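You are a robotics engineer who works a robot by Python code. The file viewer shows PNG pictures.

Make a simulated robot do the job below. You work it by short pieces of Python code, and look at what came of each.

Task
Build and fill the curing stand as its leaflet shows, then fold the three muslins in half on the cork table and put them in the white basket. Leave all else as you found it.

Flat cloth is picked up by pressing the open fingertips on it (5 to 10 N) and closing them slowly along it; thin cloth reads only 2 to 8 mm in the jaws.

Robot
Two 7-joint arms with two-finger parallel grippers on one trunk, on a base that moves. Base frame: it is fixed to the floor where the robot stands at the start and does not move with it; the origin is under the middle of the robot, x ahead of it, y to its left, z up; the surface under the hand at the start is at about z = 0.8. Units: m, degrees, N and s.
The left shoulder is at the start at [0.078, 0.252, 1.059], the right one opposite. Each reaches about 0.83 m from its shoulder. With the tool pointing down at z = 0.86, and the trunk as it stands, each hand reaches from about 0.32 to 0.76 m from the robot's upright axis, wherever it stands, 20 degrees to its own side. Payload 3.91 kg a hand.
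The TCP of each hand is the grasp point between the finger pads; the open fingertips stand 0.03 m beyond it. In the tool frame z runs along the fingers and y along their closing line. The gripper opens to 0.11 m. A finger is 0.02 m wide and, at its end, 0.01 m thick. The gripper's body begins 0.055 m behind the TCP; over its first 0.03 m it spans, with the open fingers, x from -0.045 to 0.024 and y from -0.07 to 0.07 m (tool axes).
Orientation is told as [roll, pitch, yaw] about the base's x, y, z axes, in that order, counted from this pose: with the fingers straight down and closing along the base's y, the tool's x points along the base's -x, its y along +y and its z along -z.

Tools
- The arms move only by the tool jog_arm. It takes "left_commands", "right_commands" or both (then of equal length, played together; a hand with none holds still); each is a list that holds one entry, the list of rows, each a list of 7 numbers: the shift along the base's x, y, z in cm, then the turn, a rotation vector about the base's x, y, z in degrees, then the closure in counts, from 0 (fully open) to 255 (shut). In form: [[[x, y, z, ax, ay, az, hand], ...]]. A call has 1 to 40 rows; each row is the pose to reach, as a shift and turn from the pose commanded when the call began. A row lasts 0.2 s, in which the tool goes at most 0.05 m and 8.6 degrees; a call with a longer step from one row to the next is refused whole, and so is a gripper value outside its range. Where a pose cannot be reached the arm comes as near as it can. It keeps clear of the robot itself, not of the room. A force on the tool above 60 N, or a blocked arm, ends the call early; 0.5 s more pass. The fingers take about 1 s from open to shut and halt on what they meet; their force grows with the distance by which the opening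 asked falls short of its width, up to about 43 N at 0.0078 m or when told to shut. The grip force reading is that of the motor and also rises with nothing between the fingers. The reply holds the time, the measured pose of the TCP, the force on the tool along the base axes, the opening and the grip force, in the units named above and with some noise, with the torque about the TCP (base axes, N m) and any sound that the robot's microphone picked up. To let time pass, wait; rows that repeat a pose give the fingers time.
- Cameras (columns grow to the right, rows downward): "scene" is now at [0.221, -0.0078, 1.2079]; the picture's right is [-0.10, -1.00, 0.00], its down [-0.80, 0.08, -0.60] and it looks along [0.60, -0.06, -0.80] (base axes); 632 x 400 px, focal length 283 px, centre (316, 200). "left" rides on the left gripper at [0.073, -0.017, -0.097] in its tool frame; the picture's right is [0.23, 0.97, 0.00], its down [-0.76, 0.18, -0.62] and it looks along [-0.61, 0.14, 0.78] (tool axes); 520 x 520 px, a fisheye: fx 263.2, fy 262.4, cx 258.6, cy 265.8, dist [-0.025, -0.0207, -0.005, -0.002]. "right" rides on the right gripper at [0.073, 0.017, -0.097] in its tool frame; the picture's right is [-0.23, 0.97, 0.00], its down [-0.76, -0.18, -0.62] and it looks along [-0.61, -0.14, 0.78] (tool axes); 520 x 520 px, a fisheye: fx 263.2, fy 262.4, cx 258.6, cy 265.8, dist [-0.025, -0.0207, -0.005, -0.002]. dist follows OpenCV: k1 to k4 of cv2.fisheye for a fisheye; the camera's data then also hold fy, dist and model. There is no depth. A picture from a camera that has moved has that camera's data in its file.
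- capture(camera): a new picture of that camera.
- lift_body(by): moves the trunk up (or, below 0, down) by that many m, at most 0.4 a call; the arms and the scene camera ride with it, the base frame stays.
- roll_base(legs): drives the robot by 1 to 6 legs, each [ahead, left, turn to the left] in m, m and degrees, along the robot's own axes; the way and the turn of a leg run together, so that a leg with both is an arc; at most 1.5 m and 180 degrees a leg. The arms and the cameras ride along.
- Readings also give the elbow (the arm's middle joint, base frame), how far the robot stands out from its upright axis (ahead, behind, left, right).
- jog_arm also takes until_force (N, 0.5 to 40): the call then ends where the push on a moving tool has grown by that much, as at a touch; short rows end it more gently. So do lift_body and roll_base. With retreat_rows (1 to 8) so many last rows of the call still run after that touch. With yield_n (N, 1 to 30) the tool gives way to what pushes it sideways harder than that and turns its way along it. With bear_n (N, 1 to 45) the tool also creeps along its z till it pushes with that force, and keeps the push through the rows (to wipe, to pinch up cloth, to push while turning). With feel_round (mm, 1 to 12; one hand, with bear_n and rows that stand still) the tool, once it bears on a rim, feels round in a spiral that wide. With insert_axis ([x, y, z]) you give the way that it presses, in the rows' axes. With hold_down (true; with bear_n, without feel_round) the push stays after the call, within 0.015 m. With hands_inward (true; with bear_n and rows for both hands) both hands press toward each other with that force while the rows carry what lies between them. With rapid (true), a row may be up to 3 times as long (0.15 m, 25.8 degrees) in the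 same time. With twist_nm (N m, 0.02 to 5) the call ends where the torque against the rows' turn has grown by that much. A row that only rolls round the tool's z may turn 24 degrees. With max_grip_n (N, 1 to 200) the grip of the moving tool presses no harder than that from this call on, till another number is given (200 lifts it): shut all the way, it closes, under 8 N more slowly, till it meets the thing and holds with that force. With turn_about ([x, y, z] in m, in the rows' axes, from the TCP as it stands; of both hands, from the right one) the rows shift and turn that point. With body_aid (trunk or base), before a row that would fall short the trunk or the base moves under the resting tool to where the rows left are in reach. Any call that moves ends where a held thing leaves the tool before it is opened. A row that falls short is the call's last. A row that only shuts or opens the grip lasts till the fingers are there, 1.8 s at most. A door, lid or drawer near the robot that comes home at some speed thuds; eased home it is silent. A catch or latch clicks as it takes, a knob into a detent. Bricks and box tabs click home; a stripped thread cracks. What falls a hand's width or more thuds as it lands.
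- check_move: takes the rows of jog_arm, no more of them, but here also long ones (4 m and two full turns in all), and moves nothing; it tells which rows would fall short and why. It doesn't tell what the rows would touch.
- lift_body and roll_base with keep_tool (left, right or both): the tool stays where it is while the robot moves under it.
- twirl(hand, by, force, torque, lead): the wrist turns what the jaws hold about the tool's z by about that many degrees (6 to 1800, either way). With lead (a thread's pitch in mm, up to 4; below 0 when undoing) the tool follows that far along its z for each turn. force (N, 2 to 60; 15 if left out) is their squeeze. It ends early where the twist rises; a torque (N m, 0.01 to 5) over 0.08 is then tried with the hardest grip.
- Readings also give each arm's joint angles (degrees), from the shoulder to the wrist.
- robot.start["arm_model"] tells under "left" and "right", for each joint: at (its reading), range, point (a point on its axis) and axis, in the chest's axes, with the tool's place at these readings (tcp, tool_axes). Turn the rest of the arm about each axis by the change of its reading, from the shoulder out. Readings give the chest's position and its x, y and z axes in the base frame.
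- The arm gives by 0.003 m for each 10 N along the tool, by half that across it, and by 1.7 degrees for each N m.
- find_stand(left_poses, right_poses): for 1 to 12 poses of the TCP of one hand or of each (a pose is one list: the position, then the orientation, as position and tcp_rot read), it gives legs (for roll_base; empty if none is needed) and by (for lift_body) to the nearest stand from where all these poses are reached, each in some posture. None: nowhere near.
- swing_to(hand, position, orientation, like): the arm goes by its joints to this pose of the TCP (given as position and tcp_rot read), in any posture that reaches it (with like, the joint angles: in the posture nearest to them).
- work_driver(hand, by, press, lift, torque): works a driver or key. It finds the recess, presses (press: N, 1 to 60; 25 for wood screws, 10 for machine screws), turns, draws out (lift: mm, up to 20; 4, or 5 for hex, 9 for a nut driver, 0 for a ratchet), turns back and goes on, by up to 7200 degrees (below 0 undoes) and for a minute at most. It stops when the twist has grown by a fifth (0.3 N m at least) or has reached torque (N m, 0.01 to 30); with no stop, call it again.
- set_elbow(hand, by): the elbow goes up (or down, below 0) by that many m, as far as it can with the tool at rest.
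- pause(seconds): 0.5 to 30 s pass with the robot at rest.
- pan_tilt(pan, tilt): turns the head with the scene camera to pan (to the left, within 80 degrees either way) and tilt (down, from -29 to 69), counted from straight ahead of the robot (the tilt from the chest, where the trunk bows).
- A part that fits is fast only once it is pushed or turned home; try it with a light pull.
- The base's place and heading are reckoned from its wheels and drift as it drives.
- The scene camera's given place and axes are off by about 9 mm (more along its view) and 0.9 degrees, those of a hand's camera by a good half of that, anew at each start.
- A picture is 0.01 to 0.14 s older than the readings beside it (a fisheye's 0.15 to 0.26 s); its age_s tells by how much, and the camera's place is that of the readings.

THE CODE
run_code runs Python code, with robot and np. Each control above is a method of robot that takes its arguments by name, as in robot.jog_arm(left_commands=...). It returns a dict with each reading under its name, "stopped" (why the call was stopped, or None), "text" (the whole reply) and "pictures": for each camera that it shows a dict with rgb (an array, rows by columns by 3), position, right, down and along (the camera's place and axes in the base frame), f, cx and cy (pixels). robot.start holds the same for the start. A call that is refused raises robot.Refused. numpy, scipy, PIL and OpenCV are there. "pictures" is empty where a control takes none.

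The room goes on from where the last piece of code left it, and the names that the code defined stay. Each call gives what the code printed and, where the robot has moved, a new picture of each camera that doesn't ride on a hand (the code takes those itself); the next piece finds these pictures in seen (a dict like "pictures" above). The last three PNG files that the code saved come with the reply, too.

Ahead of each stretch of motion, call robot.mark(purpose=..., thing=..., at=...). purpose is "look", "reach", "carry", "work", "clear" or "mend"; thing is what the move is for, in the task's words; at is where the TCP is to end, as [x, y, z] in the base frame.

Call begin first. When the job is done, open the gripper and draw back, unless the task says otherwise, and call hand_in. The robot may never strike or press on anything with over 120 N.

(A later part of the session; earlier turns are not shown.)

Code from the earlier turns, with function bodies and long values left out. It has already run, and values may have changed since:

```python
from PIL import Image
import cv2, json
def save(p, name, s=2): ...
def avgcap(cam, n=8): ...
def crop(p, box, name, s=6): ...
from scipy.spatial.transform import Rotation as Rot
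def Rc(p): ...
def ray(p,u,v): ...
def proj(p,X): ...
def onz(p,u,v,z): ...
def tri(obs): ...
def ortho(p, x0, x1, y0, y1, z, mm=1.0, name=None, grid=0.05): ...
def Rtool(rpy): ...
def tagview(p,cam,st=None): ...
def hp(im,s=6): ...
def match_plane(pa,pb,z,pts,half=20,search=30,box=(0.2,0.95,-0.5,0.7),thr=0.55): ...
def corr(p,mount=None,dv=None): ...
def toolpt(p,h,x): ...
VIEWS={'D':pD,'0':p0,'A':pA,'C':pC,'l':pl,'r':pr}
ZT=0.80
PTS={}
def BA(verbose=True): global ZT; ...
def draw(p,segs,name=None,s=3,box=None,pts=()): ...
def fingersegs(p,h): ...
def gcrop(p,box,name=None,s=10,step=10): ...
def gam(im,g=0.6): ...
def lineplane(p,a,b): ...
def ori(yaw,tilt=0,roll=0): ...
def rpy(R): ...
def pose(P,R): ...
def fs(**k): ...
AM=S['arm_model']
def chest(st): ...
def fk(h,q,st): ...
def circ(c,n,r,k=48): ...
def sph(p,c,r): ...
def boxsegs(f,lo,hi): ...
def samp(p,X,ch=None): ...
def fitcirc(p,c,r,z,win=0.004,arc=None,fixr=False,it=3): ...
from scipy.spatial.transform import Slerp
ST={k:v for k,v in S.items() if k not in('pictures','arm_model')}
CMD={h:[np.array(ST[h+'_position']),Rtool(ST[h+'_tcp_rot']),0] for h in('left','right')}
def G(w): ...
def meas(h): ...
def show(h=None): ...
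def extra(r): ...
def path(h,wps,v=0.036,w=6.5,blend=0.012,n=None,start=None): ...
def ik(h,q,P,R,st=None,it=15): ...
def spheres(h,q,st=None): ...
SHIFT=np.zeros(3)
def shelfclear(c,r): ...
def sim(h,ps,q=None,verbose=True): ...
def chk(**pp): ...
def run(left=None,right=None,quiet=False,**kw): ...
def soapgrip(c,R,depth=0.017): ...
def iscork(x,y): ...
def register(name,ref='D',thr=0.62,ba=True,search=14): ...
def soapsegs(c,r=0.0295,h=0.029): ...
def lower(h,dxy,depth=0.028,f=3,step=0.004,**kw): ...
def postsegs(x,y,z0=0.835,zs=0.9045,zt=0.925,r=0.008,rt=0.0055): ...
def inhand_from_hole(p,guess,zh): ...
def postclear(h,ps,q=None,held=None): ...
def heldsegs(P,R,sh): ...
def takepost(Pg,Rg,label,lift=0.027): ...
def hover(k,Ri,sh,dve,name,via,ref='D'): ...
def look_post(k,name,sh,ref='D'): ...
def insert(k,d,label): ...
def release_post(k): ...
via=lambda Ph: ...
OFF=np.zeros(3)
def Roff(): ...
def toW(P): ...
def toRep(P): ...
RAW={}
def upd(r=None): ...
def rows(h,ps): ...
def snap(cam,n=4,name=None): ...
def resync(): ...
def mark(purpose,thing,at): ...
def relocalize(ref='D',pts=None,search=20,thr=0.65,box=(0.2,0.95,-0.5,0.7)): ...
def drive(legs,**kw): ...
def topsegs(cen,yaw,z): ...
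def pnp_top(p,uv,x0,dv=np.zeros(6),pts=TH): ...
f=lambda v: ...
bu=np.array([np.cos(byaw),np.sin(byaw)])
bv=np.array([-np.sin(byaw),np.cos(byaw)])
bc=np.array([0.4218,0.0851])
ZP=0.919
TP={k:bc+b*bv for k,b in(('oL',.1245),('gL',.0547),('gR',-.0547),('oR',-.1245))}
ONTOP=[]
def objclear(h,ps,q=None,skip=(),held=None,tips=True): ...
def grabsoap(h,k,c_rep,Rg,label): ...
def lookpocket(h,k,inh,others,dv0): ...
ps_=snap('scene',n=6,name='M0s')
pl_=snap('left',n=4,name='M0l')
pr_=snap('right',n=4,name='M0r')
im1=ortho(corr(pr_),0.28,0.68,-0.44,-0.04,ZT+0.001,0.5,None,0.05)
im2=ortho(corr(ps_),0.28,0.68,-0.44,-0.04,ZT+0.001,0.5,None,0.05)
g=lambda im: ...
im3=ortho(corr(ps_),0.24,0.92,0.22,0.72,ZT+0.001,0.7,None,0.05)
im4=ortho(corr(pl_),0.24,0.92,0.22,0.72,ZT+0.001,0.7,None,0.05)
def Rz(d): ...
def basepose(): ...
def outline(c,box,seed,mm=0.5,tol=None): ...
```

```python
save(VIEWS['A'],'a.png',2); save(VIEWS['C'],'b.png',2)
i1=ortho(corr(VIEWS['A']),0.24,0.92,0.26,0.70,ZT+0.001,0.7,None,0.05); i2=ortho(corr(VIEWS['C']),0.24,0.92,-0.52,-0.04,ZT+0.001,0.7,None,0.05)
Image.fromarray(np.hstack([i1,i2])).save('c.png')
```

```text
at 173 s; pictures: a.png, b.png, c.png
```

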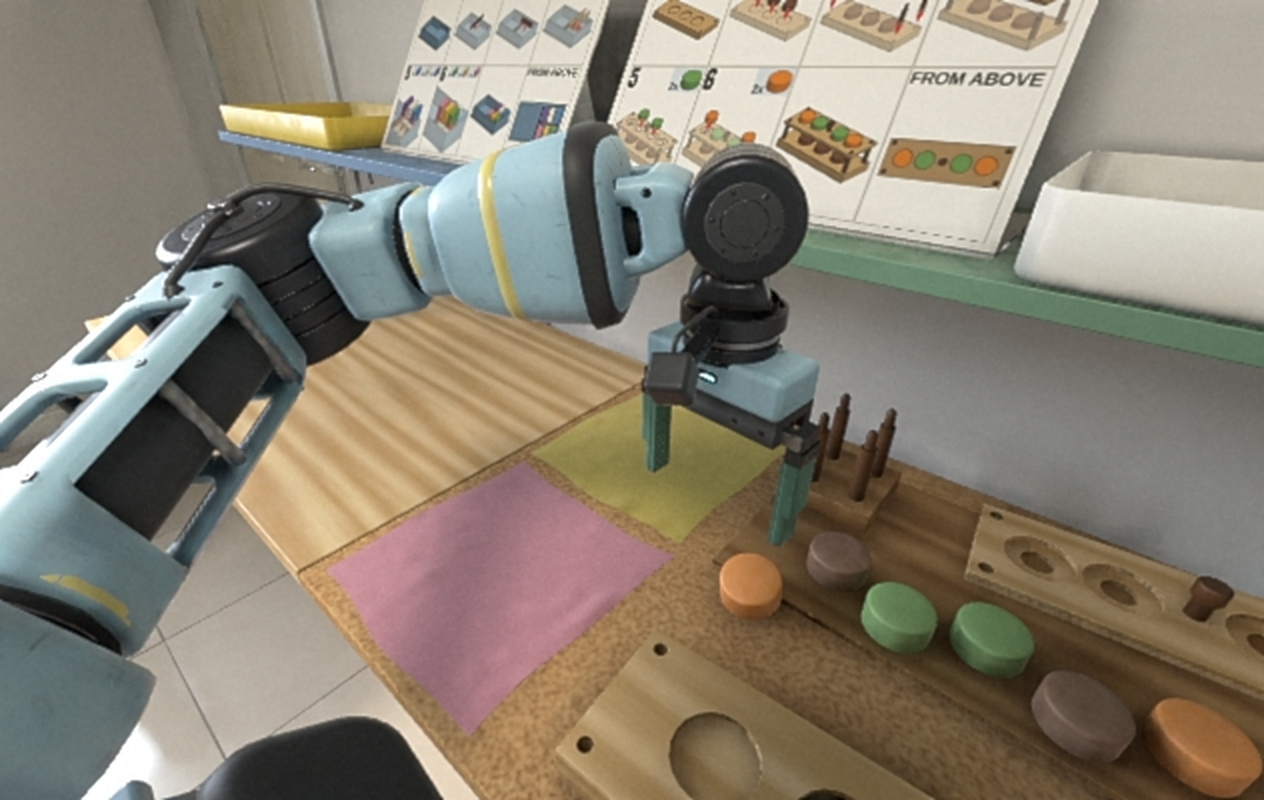

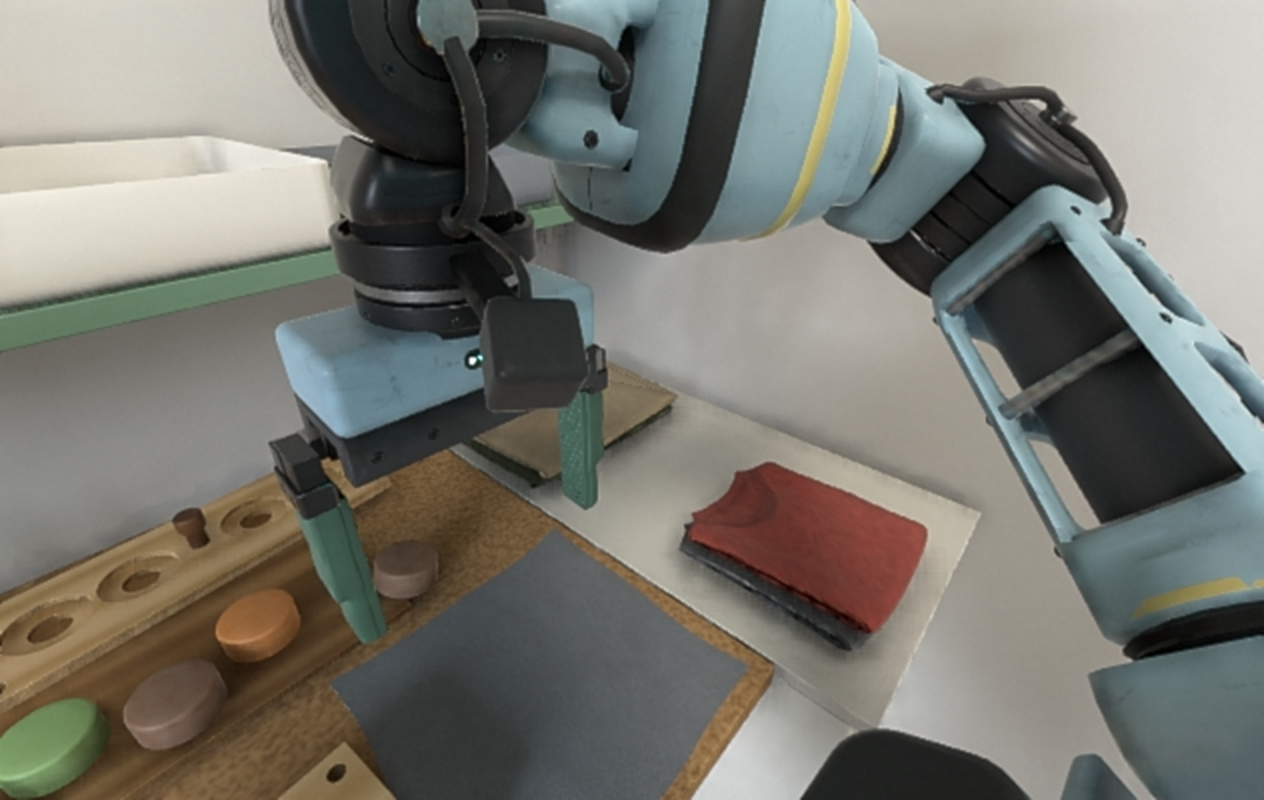

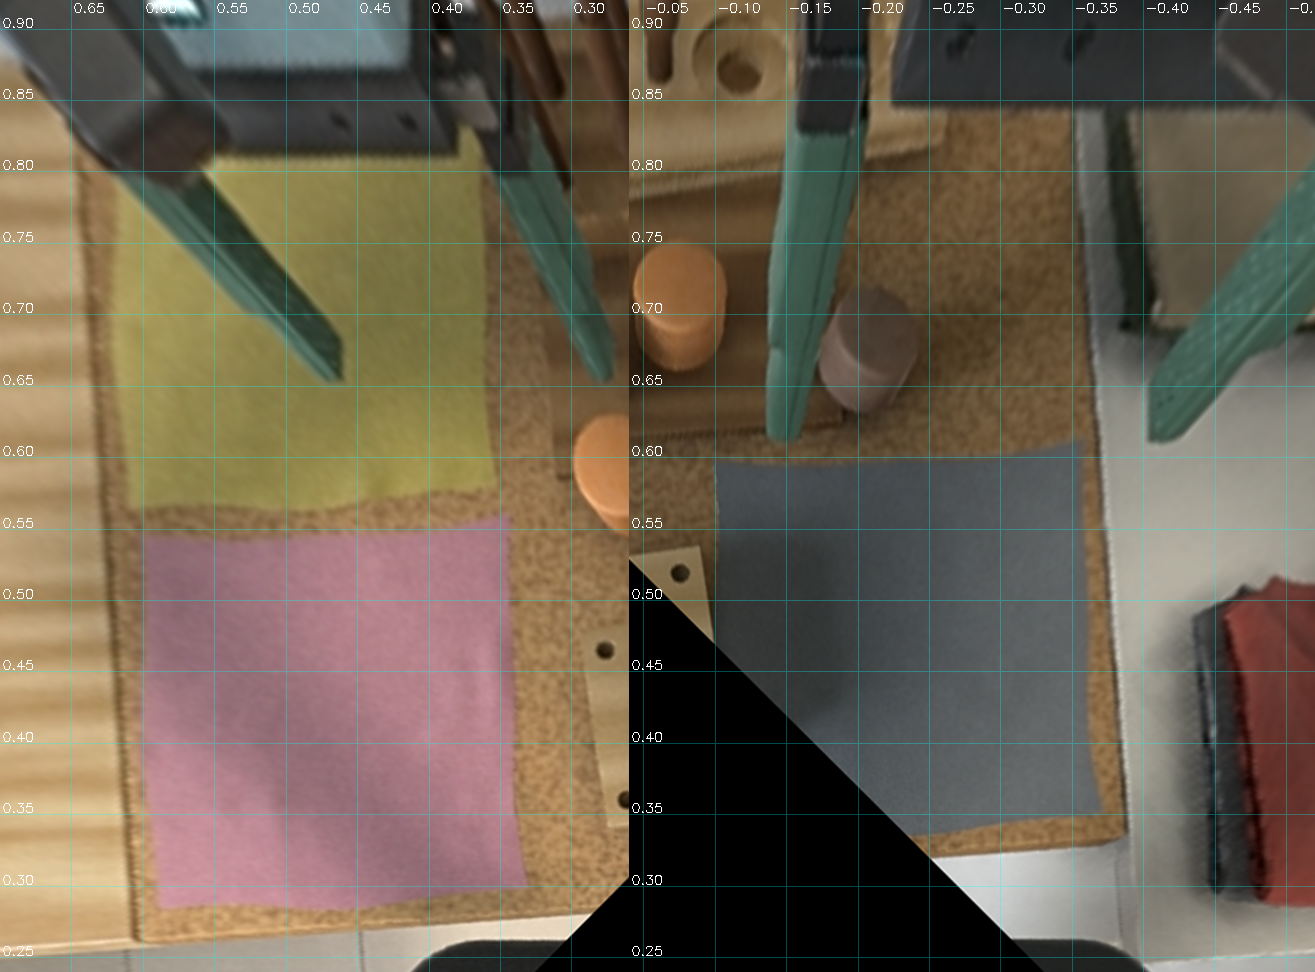

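```python
def hypST(b,dz=0):
    """readings as they would be with the base at b=(x,y,deg)"""
    b0=basepose(); Q=Rz(b[2]-b0[2]); T=lambda p: Q@(np.array(p)-[b0[0],b0[1],0])+[b[0],b[1],0]
    st=dict(ST); st['chest position']=T(ST['chest position'])+[0,0,dz]; st['chest axes']=(Q@np.array(ST['chest axes']).T).T
    cmd={h:[T(CMD[h][0])+[0,0,dz],Q@CMD[h][1],CMD[h][2]] for h in CMD}
    back=lambda ps:[(Q.T@(np.array(p)-[b[0],b[1],dz])+[b0[0],b0[1],0],Q.T@r,g) for p,r,g in ps]
    return st,cmd,back
def standclear(c_,rad):
    obs=[(PTS[k][:2],0.006,0.929) for k in('NL','NR','FL','FR')]+[(bc,0.012,0.958)]+[(TP[k],0.03,0.943) for k in ONTOP]
    d2=c_[:2]-bc; d=np.sqrt(max(abs(d2@bu)-0.065,0)**2+max(abs(d2@bv)-0.186,0)**2+max(c_[2]-ZP,0)**2)-rad
    for o,ro,zt in obs: d=min(d,np.hypot(max(np.linalg.norm(c_[:2]-o)-ro,0),max(c_[2]-zt,0))-rad)
    return d
def sim2(L,Rr,st=None,q0=None,verbose=True,extra_clear=None):
    st=st or ST; q={h:np.array((q0 or {}).get(h,st[h+'_joint angles'])) for h in('left','right')}
    N=max(len(L),len(Rr)); pp={'left':L+[L[-1]]*(N-len(L)),'right':Rr+[Rr[-1]]*(N-len(Rr))}
    W={'shelf':(9,),'stand':(9,),'self':(9,),'x':(9,)}; me=0; lim={h:(999,) for h in q}
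    for i in range(N):
        sp={}
        for h in q:
            p,r,g=pp[h][i]; q[h],e=ik(h,q[h],p,r,st); me=max(me,e); w=0.055*(1-g/255)
            sp[h]=spheres(h,q[h],st)+[('finger',p+r@np.array([0,s*(w+0.006),z]),0.011) for s in(-1,1) for z in(0.02,0,-0.025,-0.045)]
            lo,hi=np.array(AM[h]['range']).T; m=np.minimum(q[h]-lo,hi-q[h])
            if m.min()<lim[h][0]: lim[h]=(round(m.min()),'q%d'%(m.argmin()+1),i)
            for nm,c,rad in sp[h]:
                for k,fn in(('shelf',shelfclear),('stand',standclear),('x',extra_clear)):
                    if fn is None: continue
                    d=fn(c,rad)
                    if d<W[k][0]: W[k]=(round(float(d),3),h,nm,i)
        for a in sp['left']:
            for b_ in sp['right']:
                d=np.linalg.norm(a[1]-b_[1])-a[2]-b_[2]
                if d<W['self'][0]: W['self']=(round(float(d),3),a[0],b_[0],i)
    if verbose: print(N,'rows err',round(me,4),W,'limits',lim,'\n   qL',q['left'].round(0),'qR',q['right'].round(0),'elbows',fk('left',q['left'],st)[2][3].round(2),fk('right',q['right'],st)[2][3].round(2))
    return q
TIP=0.03
def tcp(tip,R): return np.array(tip,float)-R[:,2]*TIP
def lean(hdg,t): 
    "rotation that leans a tool so that it points t deg toward heading hdg"
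    return Rz(hdg)@Rot.from_euler('y',-t,degrees=True).as_matrix()@Rz(-hdg)
gN=np.array([0.370,-0.237,ZT]); gF=np.array([0.570,-0.228,ZT]); u=(gF-gN)/np.linalg.norm(gF-gN); yawb=np.degrees(np.arctan2(u[1],u[0])); n=np.array([-u[1],u[0],0]); UP=np.array([0,0,1.])
def planL(cmd,tilt=18):
    out={}
    for h,g0 in(('left',gF),('right',gN)):
        R=ori(yawb+180); Rt=lean(yawb-90,tilt)@R
        Rm=Slerp([0,1],Rot.from_matrix([cmd[h][1],R]))(0.75).as_matrix()
        pre=tcp(g0+UP*0.05,R); mid=tcp(g0+UP*0.16,R)
        out[h]=[path(h,[(mid,R,G(0.07)),(pre,R,None)],start=cmd[h]),
                path(h,[(tcp(g0,R),R,255),(tcp(g0+UP*0.11-n*0.12,R),R,255),(tcp(g0+UP*0.008-n*0.02,Rt),Rt,255),(tcp(g0+UP*0.02+n*0.01,Rt),Rt,G(0.04)),(tcp(g0+UP*0.15,Rt),Rt,None)],start=[pre,R,G(0.07)])]
    return out
for b in [(0,0,-20),(0,0,-30),(0,-0.06,-20),(0,-0.1,-15),(0,-0.12,0),(-0.03,-0.1,-25)]:
    st,cmd,back=hypST(b); o=planL(cmd); print(b)
    q=sim2(o['left'][0],o['right'][0],st); q=sim2(o['left'][1],o['right'][1],st,q)
```

```text
(0, 0, -20)
19 rows err 0.0002 {'shelf': (0.009, 'left', 'cam', 13), 'stand': (0.031, 'left', 'finger', 0), 'self': (0.051, 'body', 'cam', 16), 'x': (9,)} limits {'left': (14, 'q6', 13), 'right': (17, 'q6', 10)} 
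   qL [ 124.   -1.  -89.   54.   90.  -92. -103.] qR [125.  31. -90. 118. -88.  90.  64.] elbows [0.46 0.06 1.06] [ 0.22 -0.51  1.07]
19 rows err 0.0373 {'shelf': (0.023, 'left', 'cam', 18), 'stand': (0.016, 'right', 'body', 13), 'self': (0.034, 'body', 'cam', 7), 'x': (9,)} limits {'left': (0, 'q2', 5), 'right': (6, 'q6', 18)} 
   qL [131.  12. -85.  70.  98. -82. -98.] qR [137.  20. -87. 113. -80. 109.  70.] elbows [0.48 0.13 1.11] [ 0.25 -0.45  1.14]
(0, 0, -30)
17 rows err 0.0001 {'shelf': (0.01, 'left', 'cam', 11), 'stand': (0.035, 'left', 'finger', 4), 'self': (0.051, 'body', 'cam', 10), 'x': (9,)} limits {'left': (13, 'q6', 11), 'right': (18, 'q6', 8)} 
   qL [123.  18. -88.  72.  89. -92. -93.] qR [126.  18. -91. 107. -87.  89.  57.] elbows [0.51 0.07 1.06] [ 0.19 -0.49  1.07]
19 rows err 0.0001 {'shelf': (0.023, 'left', 'cam', 18), 'stand': (0.016, 'right', 'body', 13), 'self': (0.054, 'body', 'cam', 18), 'x': (9,)} limits {'left': (10, 'q2', 7), 'right': (8, 'q6', 18)} 
   qL [128.  28. -79.  85.  93. -85. -90.] qR [139.   8. -88. 103. -82. 107.  61.] elbows [0.52 0.14 1.09] [ 0.21 -0.44  1.15]
(0, -0.06, -20)
19 rows err 0.0002 {'shelf': (0.009, 'left', 'cam', 13), 'stand': (0.033, 'left', 'finger', 5), 'self': (0.051, 'body', 'cam', 16), 'x': (9,)} limits {'left': (14, 'q6', 13), 'right': (19, 'q6', 10)} 
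   qL [123.  12. -88.  71.  90. -92. -98.] qR [127.  21. -91. 116. -87.  89.  72.] elbows [0.48 0.07 1.06] [ 0.26 -0.52  1.08]
19 rows err 0.0002 {'shelf': (0.023, 'left', 'cam', 18), 'stand': (0.016, 'right', 'body', 13), 'self': (0.051, 'fore', 'cam', 7), 'x': (9,)} limits {'left': (5, 'q2', 7), 'right': (8, 'q6', 18)} 
   qL [127.  22. -79.  83.  95. -86. -96.] qR [139.  10. -88. 108. -77. 107.  75.] elbows [0.49 0.13 1.09] [ 0.28 -0.46  1.15]
(0, -0.1, -15)
20 rows err 0.0002 {'shelf': (0.009, 'left', 'cam', 14), 'stand': (0.032, 'left', 'finger', 6), 'self': (0.051, 'body', 'cam', 17), 'x': (9,)} limits {'left': (14, 'q6', 14), 'right': (19, 'q6', 10)} 
   qL [ 123.   10.  -88.   72.   90.  -92. -101.] qR [127.  21. -92. 118. -86.  88.  80.] elbows [0.47 0.06 1.06] [ 0.3  -0.54  1.08]
19 rows err 0.0001 {'shelf': (0.023, 'left', 'cam', 18), 'stand': (0.013, 'left', 'elbow', 12), 'self': (0.053, 'fore', 'cam', 7), 'x': (9,)} limits {'left': (7, 'q2', 7), 'right': (8, 'q6', 18)} 
   qL [127.  21. -78.  83.  95. -86. -99.] qR [140.   9. -88. 109. -75. 107.  82.] elbows [0.47 0.12 1.09] [ 0.31 -0.47  1.16]
(0, -0.12, 0)
22 rows err 0.0002 {'shelf': (0.011, 'left', 'cam', 16), 'stand': (0.028, 'left', 'finger', 10), 'self': (0.049, 'body', 'cam', 14), 'x': (9,)} limits {'left': (9, 'q2', 17), 'right': (13, 'q4', 16)} 
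   qL [ 124.  -12.  -89.   49.   91.  -91. -116.] qR [127.  36. -91. 131. -87.  89.  93.] elbows [0.4  0.03 1.07] [ 0.37 -0.55  1.08]
19 rows err 0.0529 {'shelf': (0.023, 'left', 'cam', 18), 'stand': (0.013, 'left', 'elbow', 12), 'self': (0.038, 'body', 'cam', 7), 'x': (9,)} limits {'left': (0, 'q2', 4), 'right': (6, 'q6', 18)} 
   qL [ 131.   -0.  -83.   63.  102.  -83. -113.] qR [139.  23. -86. 121. -70. 109.  97.] elbows [0.41 0.1  1.11] [ 0.39 -0.48  1.15]
(-0.03, -0.1, -25)
18 rows err 0.0002 {'shelf': (0.011, 'left', 'cam', 12), 'stand': (0.041, 'left', 'finger', 3), 'self': (0.043, 'body', 'cam', 10), 'x': (9,)} limits {'left': (12, 'q6', 11), 'right': (19, 'q6', 9)} 
   qL [122.  26. -86.  80.  89. -93. -99.] qR [127.   7. -92. 101. -86.  87.  67.] elbows [0.48 0.07 1.06] [ 0.23 -0.51  1.08]
19 rows err 0.0001 {'shelf': (0.023, 'left', 'cam', 18), 'stand': (0.014, 'left', 'elbow', 12), 'self': (0.054, 'body', 'cam', 18), 'x': (9,)} limits {'left': (19, 'q6', 7), 'right': (9, 'q6', 18)} 
   qL [126.  35. -76.  89.  95. -88. -99.] qR [140.  -4. -89.  93. -79. 106.  68.] elbows [0.48 0.12 1.08] [ 0.24 -0.45  1.16]
at 173 s; pictures: none, as the robot has not moved
```

```python
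def planR(cmd,tilt=15,yr=0,yl=0):
    out={}
    for h,g0,yy in(('left',gN,yl),('right',gF,yr)):
        R=ori(yawb+yy); Rt=lean(yawb+90,tilt)@R
        pre=tcp(g0+UP*0.05,R); mid=tcp(g0+UP*0.17,R)
        out[h]=[path(h,[(mid,R,G(0.07)),(pre,R,None)],start=cmd[h]),
                path(h,[(tcp(g0,R),R,255),(tcp(g0+UP*0.11+n*0.04,R),R,255),(tcp(g0+UP*0.008-n*0.065,Rt),Rt,255),(tcp(g0+UP*0.02-n*0.10,Rt),Rt,G(0.04)),(tcp(g0+UP*0.15-n*0.1,Rt),Rt,None)],start=[pre,R,G(0.07)])]
    return out
for b in [(0,0,0),(0,-0.1,0),(0,-0.15,0),(0,-0.2,0),(0,-0.1,-10),(-0.02,-0.15,-10),(0,0,-20)]:
  for yr in(0,180):
    st,cmd,back=hypST(b); o=planR(cmd,yr=yr); print(b,yr)
    q=sim2(o['left'][0],o['right'][0],st,verbose=False); q=sim2(o['left'][1],o['right'][1],st,q)
```

```text
(0, 0, 0) 0
18 rows err 0.1908 {'shelf': (0.058, 'right', 'wrist', 6), 'stand': (0.006, 'left', 'elbow', 3), 'self': (0.023, 'body', 'cam', 10), 'x': (9,)} limits {'left': (0, 'q2', 0), 'right': (11, 'q6', 17)} 
   qL [144. -23. -94.  61. 113. -88. 103.] qR [ 120.   51.  -67.   81.  -81.  104. -150.] elbows [0.35 0.09 1.16] [ 0.31 -0.5   1.06]
(0, 0, 0) 180
18 rows err 0.1908 {'shelf': (0.024, 'right', 'cam', 17), 'stand': (0.006, 'left', 'elbow', 3), 'self': (0.038, 'wrist', 'fore', 1), 'x': (9,)} limits {'left': (0, 'q2', 0), 'right': (16, 'q6', 17)} 
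   qL [144. -23. -94.  61. 113. -88. 103.] qR [126.  53. -77.  81. -76.  99.  30.] elbows [0.35 0.09 1.16] [ 0.3  -0.5   1.08]
(0, -0.1, 0) 0
18 rows err 0.0856 {'shelf': (0.058, 'right', 'wrist', 6), 'stand': (0.014, 'left', 'elbow', 10), 'self': (0.021, 'body', 'cam', 15), 'x': (9,)} limits {'left': (0, 'q2', 10), 'right': (14, 'q6', 6)} 
   qL [143. -23. -90.  67. 110. -98.  96.] qR [ 121.   43.  -68.   86.  -81.  100. -137.] elbows [ 0.36 -0.01  1.16] [ 0.35 -0.56  1.06]
(0, -0.1, 0) 180
18 rows err 0.0856 {'shelf': (0.024, 'right', 'cam', 17), 'stand': (0.014, 'left', 'elbow', 10), 'self': (0.041, 'wrist', 'fore', 10), 'x': (9,)} limits {'left': (0, 'q2', 10), 'right': (19, 'q6', 6)} 
   qL [143. -23. -90.  67. 110. -98.  96.] qR [127.  44. -78.  86. -76.  95.  42.] elbows [ 0.36 -0.01  1.16] [ 0.34 -0.56  1.08]
(0, -0.15, 0) 0
18 rows err 0.0328 {'shelf': (0.058, 'right', 'wrist', 6), 'stand': (0.029, 'left', 'elbow', 11), 'self': (0.038, 'wrist', 'fore', 13), 'x': (9,)} limits {'left': (0, 'q2', 11), 'right': (15, 'q6', 6)} 
   qL [ 144.  -23.  -91.   67.  112. -101.   95.] qR [ 122.   37.  -70.   86.  -82.   99. -131.] elbows [ 0.35 -0.06  1.16] [ 0.36 -0.58  1.06]
(0, -0.15, 0) 180
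18 rows err 0.0328 {'shelf': (0.024, 'right', 'cam', 17), 'stand': (0.029, 'left', 'elbow', 11), 'self': (0.038, 'wrist', 'fore', 13), 'x': (9,)} limits {'left': (0, 'q2', 11), 'right': (20, 'q6', 6)} 
   qL [ 144.  -23.  -91.   67.  112. -101.   95.] qR [128.  38. -79.  86. -77.  93.  48.] elbows [ 0.35 -0.06  1.16] [ 0.36 -0.59  1.09]
(0, -0.2, 0) 0
18 rows err 0.0001 {'shelf': (0.058, 'right', 'wrist', 6), 'stand': (0.038, 'left', 'body', 3), 'self': (0.043, 'wrist', 'fore', 12), 'x': (9,)} limits {'left': (3, 'q2', 13), 'right': (16, 'q6', 6)} 
   qL [ 145.  -19.  -93.   75.  115. -101.   95.] qR [ 122.   31.  -71.   85.  -82.   97. -127.] elbows [ 0.36 -0.09  1.17] [ 0.38 -0.6   1.07]
(0, -0.2, 0) 180
18 rows err 0.0001 {'shelf': (0.024, 'right', 'cam', 17), 'stand': (0.038, 'left', 'body', 3), 'self': (0.043, 'wrist', 'fore', 13), 'x': (9,)} limits {'left': (3, 'q2', 13), 'right': (21, 'q6', 6)} 
   qL [ 145.  -19.  -93.   75.  115. -101.   95.] qR [128.  32. -80.  85. -77.  92.  52.] elbows [ 0.36 -0.09  1.17] [ 0.38 -0.61  1.09]
(0, -0.1, -10) 0
18 rows err 0.0162 {'shelf': (0.058, 'right', 'wrist', 6), 'stand': (0.038, 'left', 'body', 3), 'self': (0.008, 'wrist', 'fore2', 12), 'x': (9,)} limits {'left': (0, 'q2', 12), 'right': (15, 'q6', 17)} 
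   qL [ 137.  -23.  -85.   60.  104. -109.   99.] qR [ 123.   25.  -71.   72.  -83.  100. -143.] elbows [ 0.38 -0.07  1.13] [ 0.32 -0.53  1.07]
(0, -0.1, -10) 180
18 rows err 0.0162 {'shelf': (0.024, 'right', 'cam', 17), 'stand': (0.038, 'left', 'body', 3), 'self': (0.008, 'wrist', 'fore2', 13), 'x': (9,)} limits {'left': (0, 'q2', 12), 'right': (20, 'q6', 17)} 
   qL [ 137.  -23.  -85.   60.  104. -109.   99.] qR [128.  26. -80.  72. -77.  95.  36.] elbows [ 0.38 -0.07  1.13] [ 0.32 -0.54  1.09]
(-0.02, -0.15, -10) 0
18 rows err 0.0001 {'shelf': (0.058, 'right', 'wrist', 6), 'stand': (0.038, 'left', 'body', 3), 'self': (0.008, 'wrist', 'fore2', 12), 'x': (9,)} limits {'left': (7, 'q2', 13), 'right': (17, 'q6', 17)} 
   qL [ 143.  -15.  -95.   70.  114. -103.   97.] qR [ 125.   17.  -73.   65.  -83.   98. -143.] elbows [ 0.37 -0.09  1.17] [ 0.32 -0.54  1.08]
(-0.02, -0.15, -10) 180
18 rows err 0.0001 {'shelf': (0.024, 'right', 'cam', 17), 'stand': (0.038, 'left', 'body', 3), 'self': (0.008, 'wrist', 'fore2', 13), 'x': (9,)} limits {'left': (7, 'q2', 13), 'right': (18, 'q2', 6)} 
   qL [ 143.  -15.  -95.   70.  114. -103.   97.] qR [129.  18. -80.  65. -78.  94.  37.] elbows [ 0.37 -0.09  1.17] [ 0.32 -0.54  1.1 ]
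(0, 0, -20) 0
18 rows err 0.0479 {'shelf': (0.058, 'right', 'wrist', 6), 'stand': (0.019, 'left', 'elbow', 11), 'self': (-0.033, 'wrist', 'fore3', 10), 'x': (9,)} limits {'left': (0, 'q2', 11), 'right': (6, 'q7', 12)} 
   qL [ 139.  -23.  -92.   49.  109. -104.   98.] qR [ 126.   13.  -73.   48.  -84.  102. -165.] elbows [ 0.37 -0.04  1.14] [ 0.28 -0.43  1.09]
(0, 0, -20) 180
18 rows err 0.0479 {'shelf': (0.024, 'right', 'cam', 17), 'stand': (0.019, 'left', 'elbow', 11), 'self': (-0.033, 'wrist', 'fore3', 10), 'x': (9,)} limits {'left': (0, 'q2', 11), 'right': (16, 'q6', 17)} 
   qL [ 139.  -23.  -92.   49.  109. -104.   98.] qR [129.  14. -80.  48. -78.  99.  14.] elbows [ 0.37 -0.04  1.14] [ 0.28 -0.43  1.1 ]
at 173 s; pictures: none, as the robot has not moved
```

```python
def planR2(cmd,tilt=15):
    out={}
    for h,g0 in(('left',gF),('right',gN)):
        R=ori(yawb+180); Rt=lean(yawb+90,tilt)@R
        pre=tcp(g0+UP*0.05,R); mid=tcp(g0+UP*0.14,R)
        w0=[(tcp(g0+UP*0.185+n*0.11-u*0.04,R),Slerp([0,1],Rot.from_matrix([cmd[h][1],R]))(0.6).as_matrix(),None)] if h=='left' else []
        out[h]=[path(h,w0+[(mid,R,G(0.07)),(pre,R,None)],start=cmd[h]),
                path(h,[(tcp(g0,R),R,255),(tcp(g0+UP*0.10+n*0.04,R),R,255),(tcp(g0+UP*0.008-n*0.065,Rt),Rt,255),(tcp(g0+UP*0.02-n*0.10,Rt),Rt,G(0.04)),(tcp(g0+UP*0.10-n*0.1,R),R,None)],start=[pre,R,G(0.07)])]
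    return out
for b in [(0,0,-30),(0,0,-40),(0,-0.06,-30),(0,-0.1,-30),(0,-0.1,-25),(0.02,-0.06,-35),(0.03,0,-40),(0.03,-0.1,-25)]:
    st,cmd,back=hypST(b); o=planR2(cmd); print(b)
    q=sim2(o['left'][0],o['right'][0],st); q=sim2(o['left'][1],o['right'][1],st,q)
```

```text
(0, 0, -30)
17 rows err 0.0002 {'shelf': (0.02, 'left', 'cam', 11), 'stand': (0.043, 'left', 'finger', 5), 'self': (0.051, 'body', 'cam', 14), 'x': (9,)} limits {'left': (14, 'q6', 9), 'right': (19, 'q6', 8)} 
   qL [123.  17. -87.  72.  89. -93. -93.] qR [125.  18. -90. 107. -87.  90.  57.] elbows [0.51 0.07 1.06] [ 0.19 -0.49  1.07]
16 rows err 0.0247 {'shelf': (0.045, 'left', 'fore', 6), 'stand': (0.043, 'right', 'body', 4), 'self': (0.042, 'fore', 'cam', 10), 'x': (9,)} limits {'left': (0, 'q2', 10), 'right': (20, 'q6', 15)} 
   qL [ 129.   -9.  -88.   29.   92.  -96. -110.] qR [128.  29. -86. 104. -83.  95.  42.] elbows [ 0.43 -0.06  1.09] [ 0.14 -0.53  1.09]
(0, 0, -40)
15 rows err 0.0002 {'shelf': (0.02, 'left', 'cam', 9), 'stand': (0.044, 'left', 'finger', 2), 'self': (0.051, 'body', 'cam', 12), 'x': (9,)} limits {'left': (12, 'q6', 8), 'right': (20, 'q6', 7)} 
   qL [121.  35. -85.  87.  89. -94. -86.] qR [126.   5. -91.  96. -87.  89.  49.] elbows [0.55 0.08 1.05] [ 0.16 -0.46  1.08]
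16 rows err 0.0001 {'shelf': (0.036, 'left', 'fore', 6), 'stand': (0.039, 'left', 'elbow', 10), 'self': (0.054, 'body', 'cam', 15), 'x': (9,)} limits {'left': (13, 'q6', 10), 'right': (21, 'q6', 15)} 
   qL [127.  15. -85.  58.  90. -97. -94.] qR [129.  15. -87.  92. -83.  94.  35.] elbows [ 0.51 -0.03  1.08] [ 0.11 -0.5   1.1 ]
(0, -0.06, -30)
17 rows err 0.0001 {'shelf': (0.02, 'left', 'cam', 11), 'stand': (0.044, 'left', 'finger', 4), 'self': (0.051, 'body', 'cam', 14), 'x': (9,)} limits {'left': (13, 'q6', 11), 'right': (20, 'q6', 8)} 
   qL [122.  28. -86.  86.  89. -94. -90.] qR [127.   9. -91. 105. -86.  88.  64.] elbows [0.53 0.08 1.05] [ 0.22 -0.51  1.08]
16 rows err 0.0001 {'shelf': (0.043, 'left', 'fore', 6), 'stand': (0.038, 'left', 'elbow', 10), 'self': (0.054, 'body', 'cam', 15), 'x': (9,)} limits {'left': (14, 'q6', 11), 'right': (21, 'q6', 15)} 
   qL [127.   9. -85.  58.  91. -97. -98.] qR [130.  22. -87. 105. -82.  94.  51.] elbows [ 0.49 -0.03  1.08] [ 0.17 -0.56  1.1 ]
(0, -0.1, -30)
17 rows err 0.0001 {'shelf': (0.02, 'left', 'cam', 11), 'stand': (0.048, 'left', 'finger', 4), 'self': (0.051, 'body', 'cam', 14), 'x': (9,)} limits {'left': (12, 'q6', 8), 'right': (21, 'q6', 8)} 
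   qL [121.  35. -85.  93.  89. -94. -90.] qR [128.   3. -92. 103. -85.  87.  68.] elbows [0.53 0.08 1.05] [ 0.24 -0.52  1.09]
16 rows err 0.0001 {'shelf': (0.043, 'left', 'fore', 6), 'stand': (0.041, 'left', 'elbow', 10), 'self': (0.054, 'body', 'cam', 15), 'x': (9,)} limits {'left': (13, 'q6', 11), 'right': (21, 'q2', 5)} 
   qL [126.  17. -84.  70.  91. -98. -94.] qR [131.  17. -88. 105. -81.  92.  56.] elbows [ 0.51 -0.03  1.08] [ 0.19 -0.58  1.11]
(0, -0.1, -25)
18 rows err 0.0001 {'shelf': (0.02, 'left', 'cam', 12), 'stand': (0.043, 'left', 'finger', 4), 'self': (0.051, 'body', 'cam', 15), 'x': (9,)} limits {'left': (13, 'q6', 9), 'right': (21, 'q6', 8)} 
   qL [122.  27. -86.  87.  89. -94. -93.] qR [127.   9. -92. 108. -86.  87.  72.] elbows [0.51 0.07 1.05] [ 0.26 -0.52  1.08]
16 rows err 0.0001 {'shelf': (0.047, 'left', 'fore', 6), 'stand': (0.038, 'left', 'elbow', 10), 'self': (0.054, 'body', 'cam', 15), 'x': (9,)} limits {'left': (14, 'q6', 11), 'right': (22, 'q6', 15)} 
   qL [127.   8. -85.  61.  91. -97. -99.] qR [131.  24. -88. 110. -81.  93.  59.] elbows [ 0.49 -0.03  1.08] [ 0.2  -0.59  1.1 ]
(0.02, -0.06, -35)
16 rows err 0.0001 {'shelf': (0.02, 'left', 'cam', 10), 'stand': (0.049, 'left', 'finger', 3), 'self': (0.051, 'body', 'cam', 13), 'x': (9,)} limits {'left': (12, 'q6', 9), 'right': (21, 'q6', 7)} 
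   qL [121.  37. -85.  96.  89. -94. -83.] qR [127.   5. -92. 105. -86.  87.  63.] elbows [0.56 0.08 1.05] [ 0.21 -0.5   1.08]
16 rows err 0.0001 {'shelf': (0.033, 'left', 'fore', 6), 'stand': (0.043, 'right', 'body', 4), 'self': (0.054, 'body', 'cam', 15), 'x': (9,)} limits {'left': (13, 'q6', 11), 'right': (22, 'q6', 15)} 
   qL [126.  18. -84.  72.  91. -98. -89.] qR [131.  18. -88. 104. -81.  93.  49.] elbows [ 0.54 -0.02  1.08] [ 0.16 -0.56  1.1 ]
(0.03, 0, -40)
15 rows err 0.0001 {'shelf': (-0.001, 'left', 'elbow', 7), 'stand': (0.045, 'left', 'finger', 2), 'self': (0.051, 'body', 'cam', 12), 'x': (9,)} limits {'left': (13, 'q6', 10), 'right': (20, 'q6', 7)} 
   qL [121.  35. -86.  92.  89. -94. -80.] qR [126.   8. -91. 104. -87.  89.  53.] elbows [0.58 0.08 1.05] [ 0.17 -0.47  1.08]
16 rows err 0.0001 {'shelf': (0.016, 'left', 'elbow', 6), 'stand': (0.043, 'right', 'body', 4), 'self': (0.054, 'body', 'cam', 15), 'x': (9,)} limits {'left': (13, 'q6', 11), 'right': (21, 'q6', 15)} 
   qL [127.  16. -85.  65.  91. -97. -88.] qR [129.  19. -87.  99. -83.  94.  38.] elbows [ 0.54 -0.02  1.08] [ 0.12 -0.51  1.1 ]
(0.03, -0.1, -25)
18 rows err 0.0001 {'shelf': (0.02, 'left', 'cam', 12), 'stand': (0.044, 'left', 'finger', 3), 'self': (0.051, 'body', 'cam', 15), 'x': (9,)} limits {'left': (13, 'q6', 11), 'right': (22, 'q6', 9)} 
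   qL [121.  28. -86.  93.  89. -94. -87.] qR [128.  10. -92. 115. -86.  87.  77.] elbows [0.54 0.08 1.05] [ 0.28 -0.53  1.09]
16 rows err 0.0001 {'shelf': (0.039, 'left', 'fore', 6), 'stand': (0.043, 'right', 'body', 4), 'self': (0.054, 'body', 'cam', 15), 'x': (9,)} limits {'left': (13, 'q6', 11), 'right': (23, 'q6', 15)} 
   qL [127.   9. -84.  69.  91. -97. -92.] qR [132.  27. -88. 117. -80.  92.  63.] elbows [ 0.52 -0.03  1.08] [ 0.22 -0.61  1.11]
at 173 s; pictures: none, as the robot has not moved
```

```python
B1=(0,-0.08,-28)
st,cmd,back=hypST(B1); o=planR2(cmd)
def padto(a,b):
    N=max(len(a),len(b)); return a+[a[-1]]*(N-len(a)), b+[b[-1]]*(N-len(b))
l0,r0=padto(o['left'][0],o['right'][0]); l1,r1=padto(o['left'][1],o['right'][1])
chk(left=back(l0+l1),right=back(r0+r1))
cr,cl=corr(pr_),corr(pl_)
print('bin',tri([(cr,104,344),(cl,27,170)]), 'floor pts',onz(cr,127,300,0),onz(cl,70,148,0),onz(cr,210,325,0),onz(cl,103,285,0))
gcrop(pr_,(60,220,260,400),'a.png',5); gcrop(pl_,(0,10,220,320),'b.png',3)
```

```text
check: every row is in reach
bin (array([-0.3658, -0.53  ,  0.4159]), [0.2, 0.2]) floor pts [-0.4795 -0.4924  0.    ] [-0.3578 -0.7239  0.    ] [-0.0589 -0.7446  0.    ] [ 0.0073 -2.4655  0.    ]
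at 173 s; pictures: scene, a.png, b.png
```

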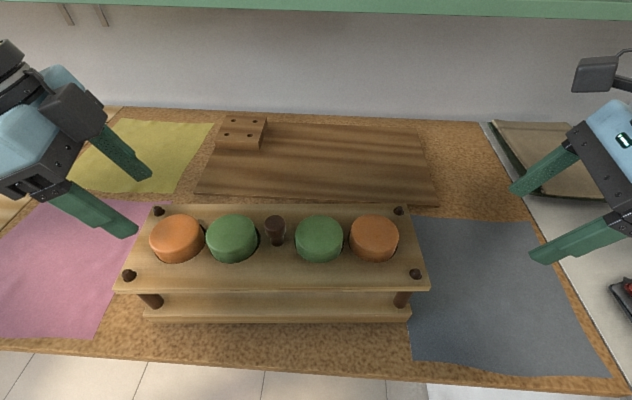

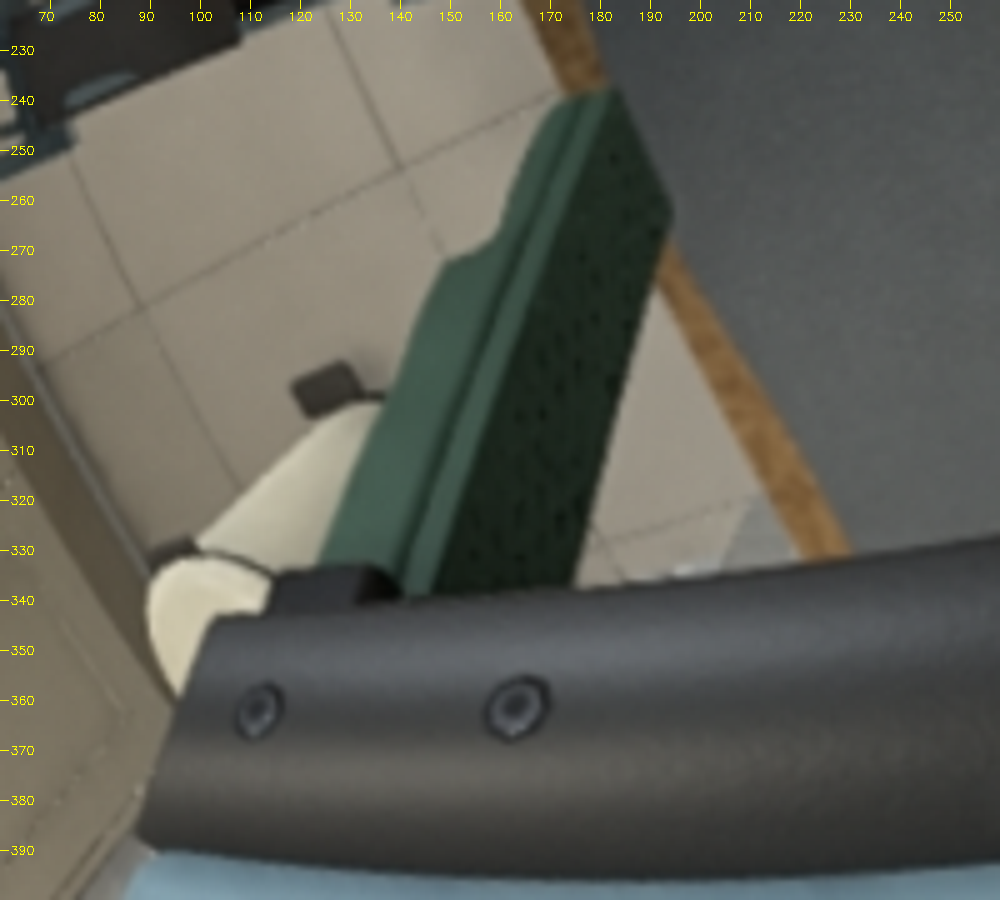

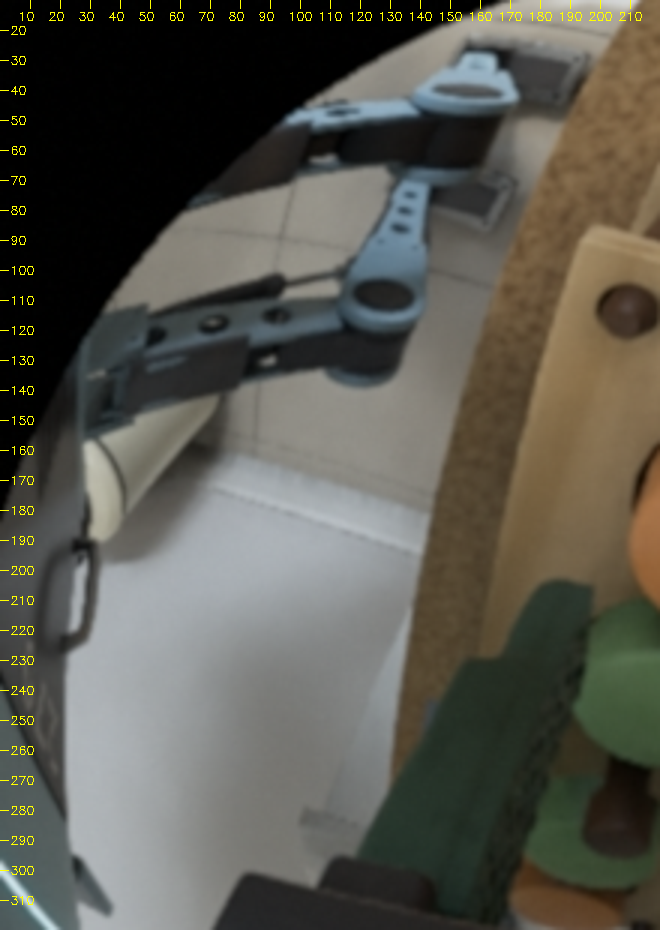

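```python
def legto(b):
    b0=basepose(); th=b[2]-b0[2]; d=Rz(-b0[2]-th/2)@np.array([b[0]-b0[0],b[1]-b0[1],0]); s=np.sinc(np.radians(th/2)/np.pi)
    return [float(d[0]/s),float(d[1]/s),float(th)]
print(legto(B1))
mark('reach','blue muslin',gF+UP*TIP)
r=drive([legto(B1)]); print(basepose())
relocalize('M0s',search=25); print(basepose(),OFF)
```

```text
[0.02325095470779557, -0.08100990600474904, -27.893029777617524]
left P [ 0.4695 -0.0532  1.0199] rpy [-0.0, -18.2, -97.31] F [0.6, -1.0, 0.5] M [0.14, 0.06, -0.03] w 0.0744 gf 0.0 
   q [134.2, 66.7, -74.1, 127.7, 112.2, -89.6, -4.9] elbow [0.459 0.296 1.097]
right P [ 0.3125 -0.4901  1.    ] rpy [-0.1, 20.1, -122.51] F [-0.2, 0.3, 0.0] M [-0.02, -0.03, -0.01] w 0.091 gf 0.3 
   q [122.9, 57.2, -68.3, 114.5, -71.6, 91.5, -24.0] elbow [ 0.018 -0.672  1.069]
t 175.1 stopped None chest [ 0.0582 -0.1118  1.0679] base [0.0041, -0.0896, -27.1]
[  0.0046  -0.0888 -27.107 ]
reloc n 26 shift mm [-2.1376 -5.2031] deg -0.6387783691600235 res mm 0.09660434490338377
[  0.004   -0.0868 -27.7457] [ 0.0009  0.0029 -0.0113]
at 175 s; pictures: scene
```

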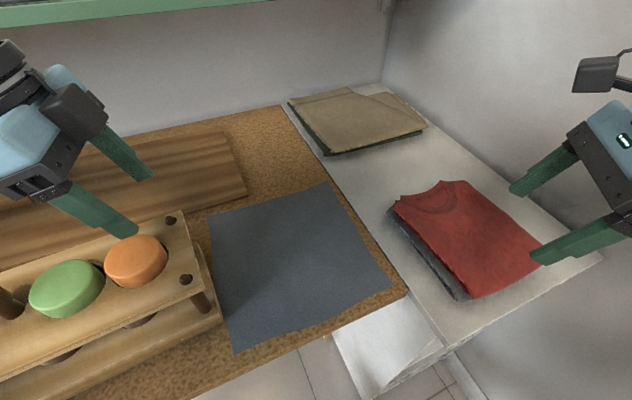

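```python
def clothmask(im,kind):
    f=cv2.GaussianBlur(im.astype(np.float32),(0,0),1.5); R_,G_,B_=f[...,0],f[...,1],f[...,2]; S=R_+G_+B_+1
    if kind=='blue': m=((B_-R_)/S>-0.025)&((G_-R_)/S<0.075)&(S<420)&((B_-G_)/S>-0.02)
    if kind=='pink': m=((B_-G_)/S>-0.01)&((R_-G_)/S>0.05)
    if kind=='yellow': m=((R_-G_)/S<0.04)&((G_-B_)/S>0.10)&((R_-G_)/S>-0.03)
    return m
def clothpoly(c,kind,box,seed,z=None,mm=0.5,name=None):
    x0,x1,y0,y1=box; z=ZT+0.001 if z is None else z; im=ortho(c,x0,x1,y0,y1,z,mm,None,0); m=clothmask(im,kind).astype(np.uint8)
    m=cv2.morphologyEx(m,cv2.MORPH_OPEN,np.ones((7,7),np.uint8)); nl,lab=cv2.connectedComponents(m); k=lab[int((x1-seed[0])*1000/mm),int((y1-seed[1])*1000/mm)]
    cs,_=cv2.findContours((lab==k).astype(np.uint8),cv2.RETR_EXTERNAL,cv2.CHAIN_APPROX_NONE); cn=max(cs,key=len)[:,0]
    P=np.stack([x1-cn[:,1]*mm/1000,y1-cn[:,0]*mm/1000],1); M=cv2.moments(cn); cen=np.array([x1-M['m01']/M['m00']*mm/1000,y1-M['m10']/M['m00']*mm/1000])
    cor=[P[np.argmax(P@np.array(d))] for d in((-1,1),(1,1),(1,-1),(-1,-1))]
    print(kind,'area',round(M['m00']*(mm/1000)**2,4),'centre',cen,'corners NL FL FR NR',np.round(cor,4).tolist())
    im=ortho(c,x0,x1,y0,y1,z,mm,None,0.05); im=np.ascontiguousarray((255*(im/255.)**0.7).astype(np.uint8)); cv2.drawContours(im,[cn[:,None]],-1,(255,0,0),1)
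    if name: Image.fromarray(im).save(name)
    return P,cen,cor,im
p=snap('scene',n=6,name='M1s'); Pb,cb,corb,_=clothpoly(corr(p),'blue',(0.28,0.68,-0.42,-0.04),(0.47,-0.23),name='a.png')
for x in(0.37,0.42,0.47,0.52,0.57):
    s=Pb[abs(Pb[:,0]-x)<0.002]; print(x,s[:,1].max(),s[:,1].min(),(s[:,1].max()+s[:,1].min())/2)
W0=0.075
o={}
for h,g0 in(('left',gF),('right',gN)):
    R=ori(yawb+180); pre=tcp(g0+UP*0.035,R)
    if h=='left': w=[(tcp(g0+UP*0.175+n*0.07-u*0.045,R),Slerp([0,1],Rot.from_matrix([CMD[h][1],R]))(0.55).as_matrix(),None),(tcp(g0+UP*0.10-u*0.005,R),R,G(W0)),(pre,R,None)]
    else: w=[(tcp(g0+UP*0.08,R),R,G(W0)),(pre,R,None)]
    o[h]=path(h,w,n=18)
q=sim2(o['left'],o['right']); chk(**o)
```

```text
blue area 0.064 centre [ 0.4687 -0.2325] corners NL FL FR NR [[0.338, -0.1135], [0.594, -0.104], [0.607, -0.354], [0.3545, -0.368]]
0.37 -0.11049999999999999 -0.366 -0.23825
0.42 -0.10550000000000001 -0.359 -0.23225
0.47 -0.10200000000000001 -0.3595 -0.23075
0.52 -0.10450000000000001 -0.358 -0.23125
0.57 -0.10400000000000001 -0.3545 -0.22925
18 rows err 0.0002 {'shelf': (0.045, 'left', 'cam', 10), 'stand': (0.042, 'left', 'finger', 2), 'self': (0.048, 'body', 'cam', 14), 'x': (9,)} limits {'left': (16, 'q6', 9), 'right': (23, 'q6', 11)} 
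   qL [121.  28. -87.  87.  88. -92. -91.] qR [124.   9. -91. 107. -89.  89.  68.] elbows [0.52 0.08 1.05] [ 0.24 -0.52  1.06]
check: every row is in reach
at 175 s; pictures: scene, a.png
```

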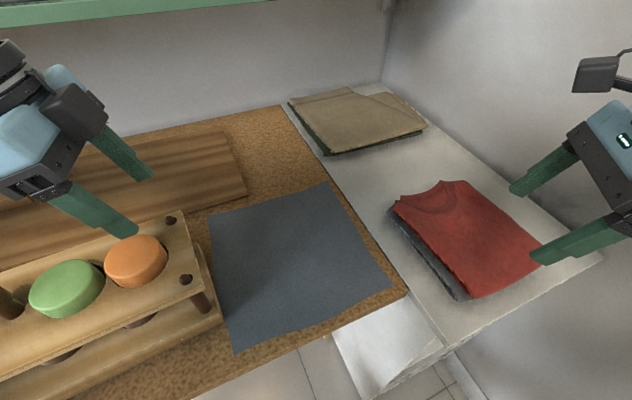

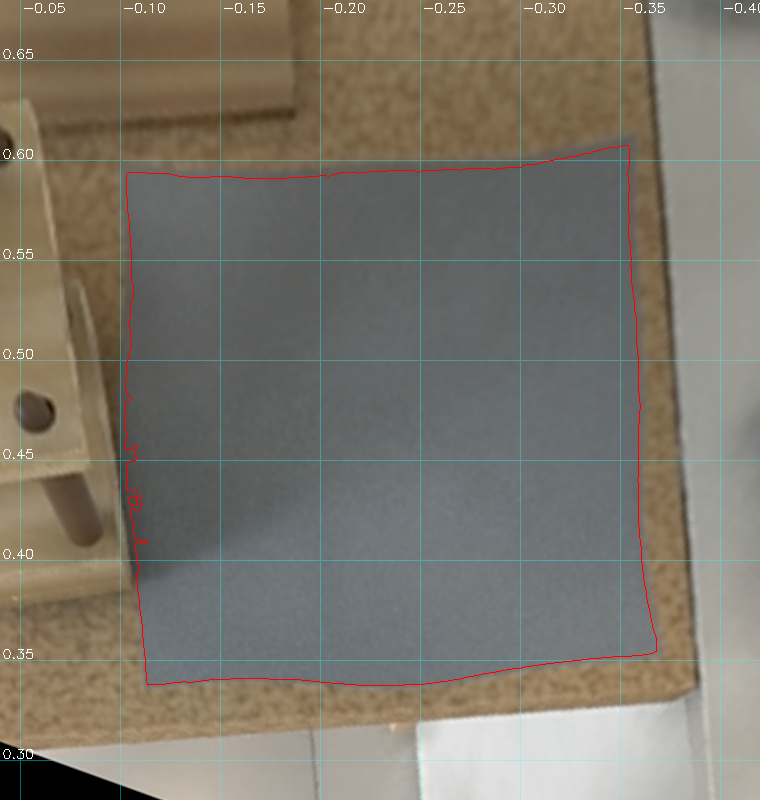

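```python
mark('reach','blue muslin',gF+UP*TIP)
r=run(left=o['left'],right=o['right'])
pl_=snap('left',n=4,name='M2l'); pr_=snap('right',n=4,name='M2r'); save(pl_,'l.png',2); save(pr_,'r.png',2)
```

```text
>> left joints allow a turn about the tool's z of : [80.0, -260.0]
  >> right joints allow a turn about the tool's z of : [100.0, -240.0]
left P [ 0.5696 -0.2291  0.8668] rpy [0.0, 0.3, -177.55] F [-0.1, -0.3, 0.0] M [0.04, -0.02, -0.01] w 0.0744 gf 0.1 
   q [120.4, 28.2, -86.9, 87.5, 87.7, -92.1, -90.5] elbow [0.523 0.076 1.047]
right P [ 0.3699 -0.2377  0.867 ] rpy [-0.2, 0.1, -177.15] F [0.1, 0.1, 0.2] M [-0.01, 0.02, 0.01] w 0.0759 gf 0.1 
   q [123.3, 9.0, -90.7, 107.3, -89.5, 89.0, 67.5] elbow [ 0.238 -0.518  1.061]
t 179.0 stopped None chest [ 0.0574 -0.1111  1.0679] base [0.0041, -0.0898, -27.2]
at 179 s; pictures: scene, l.png, r.png
```

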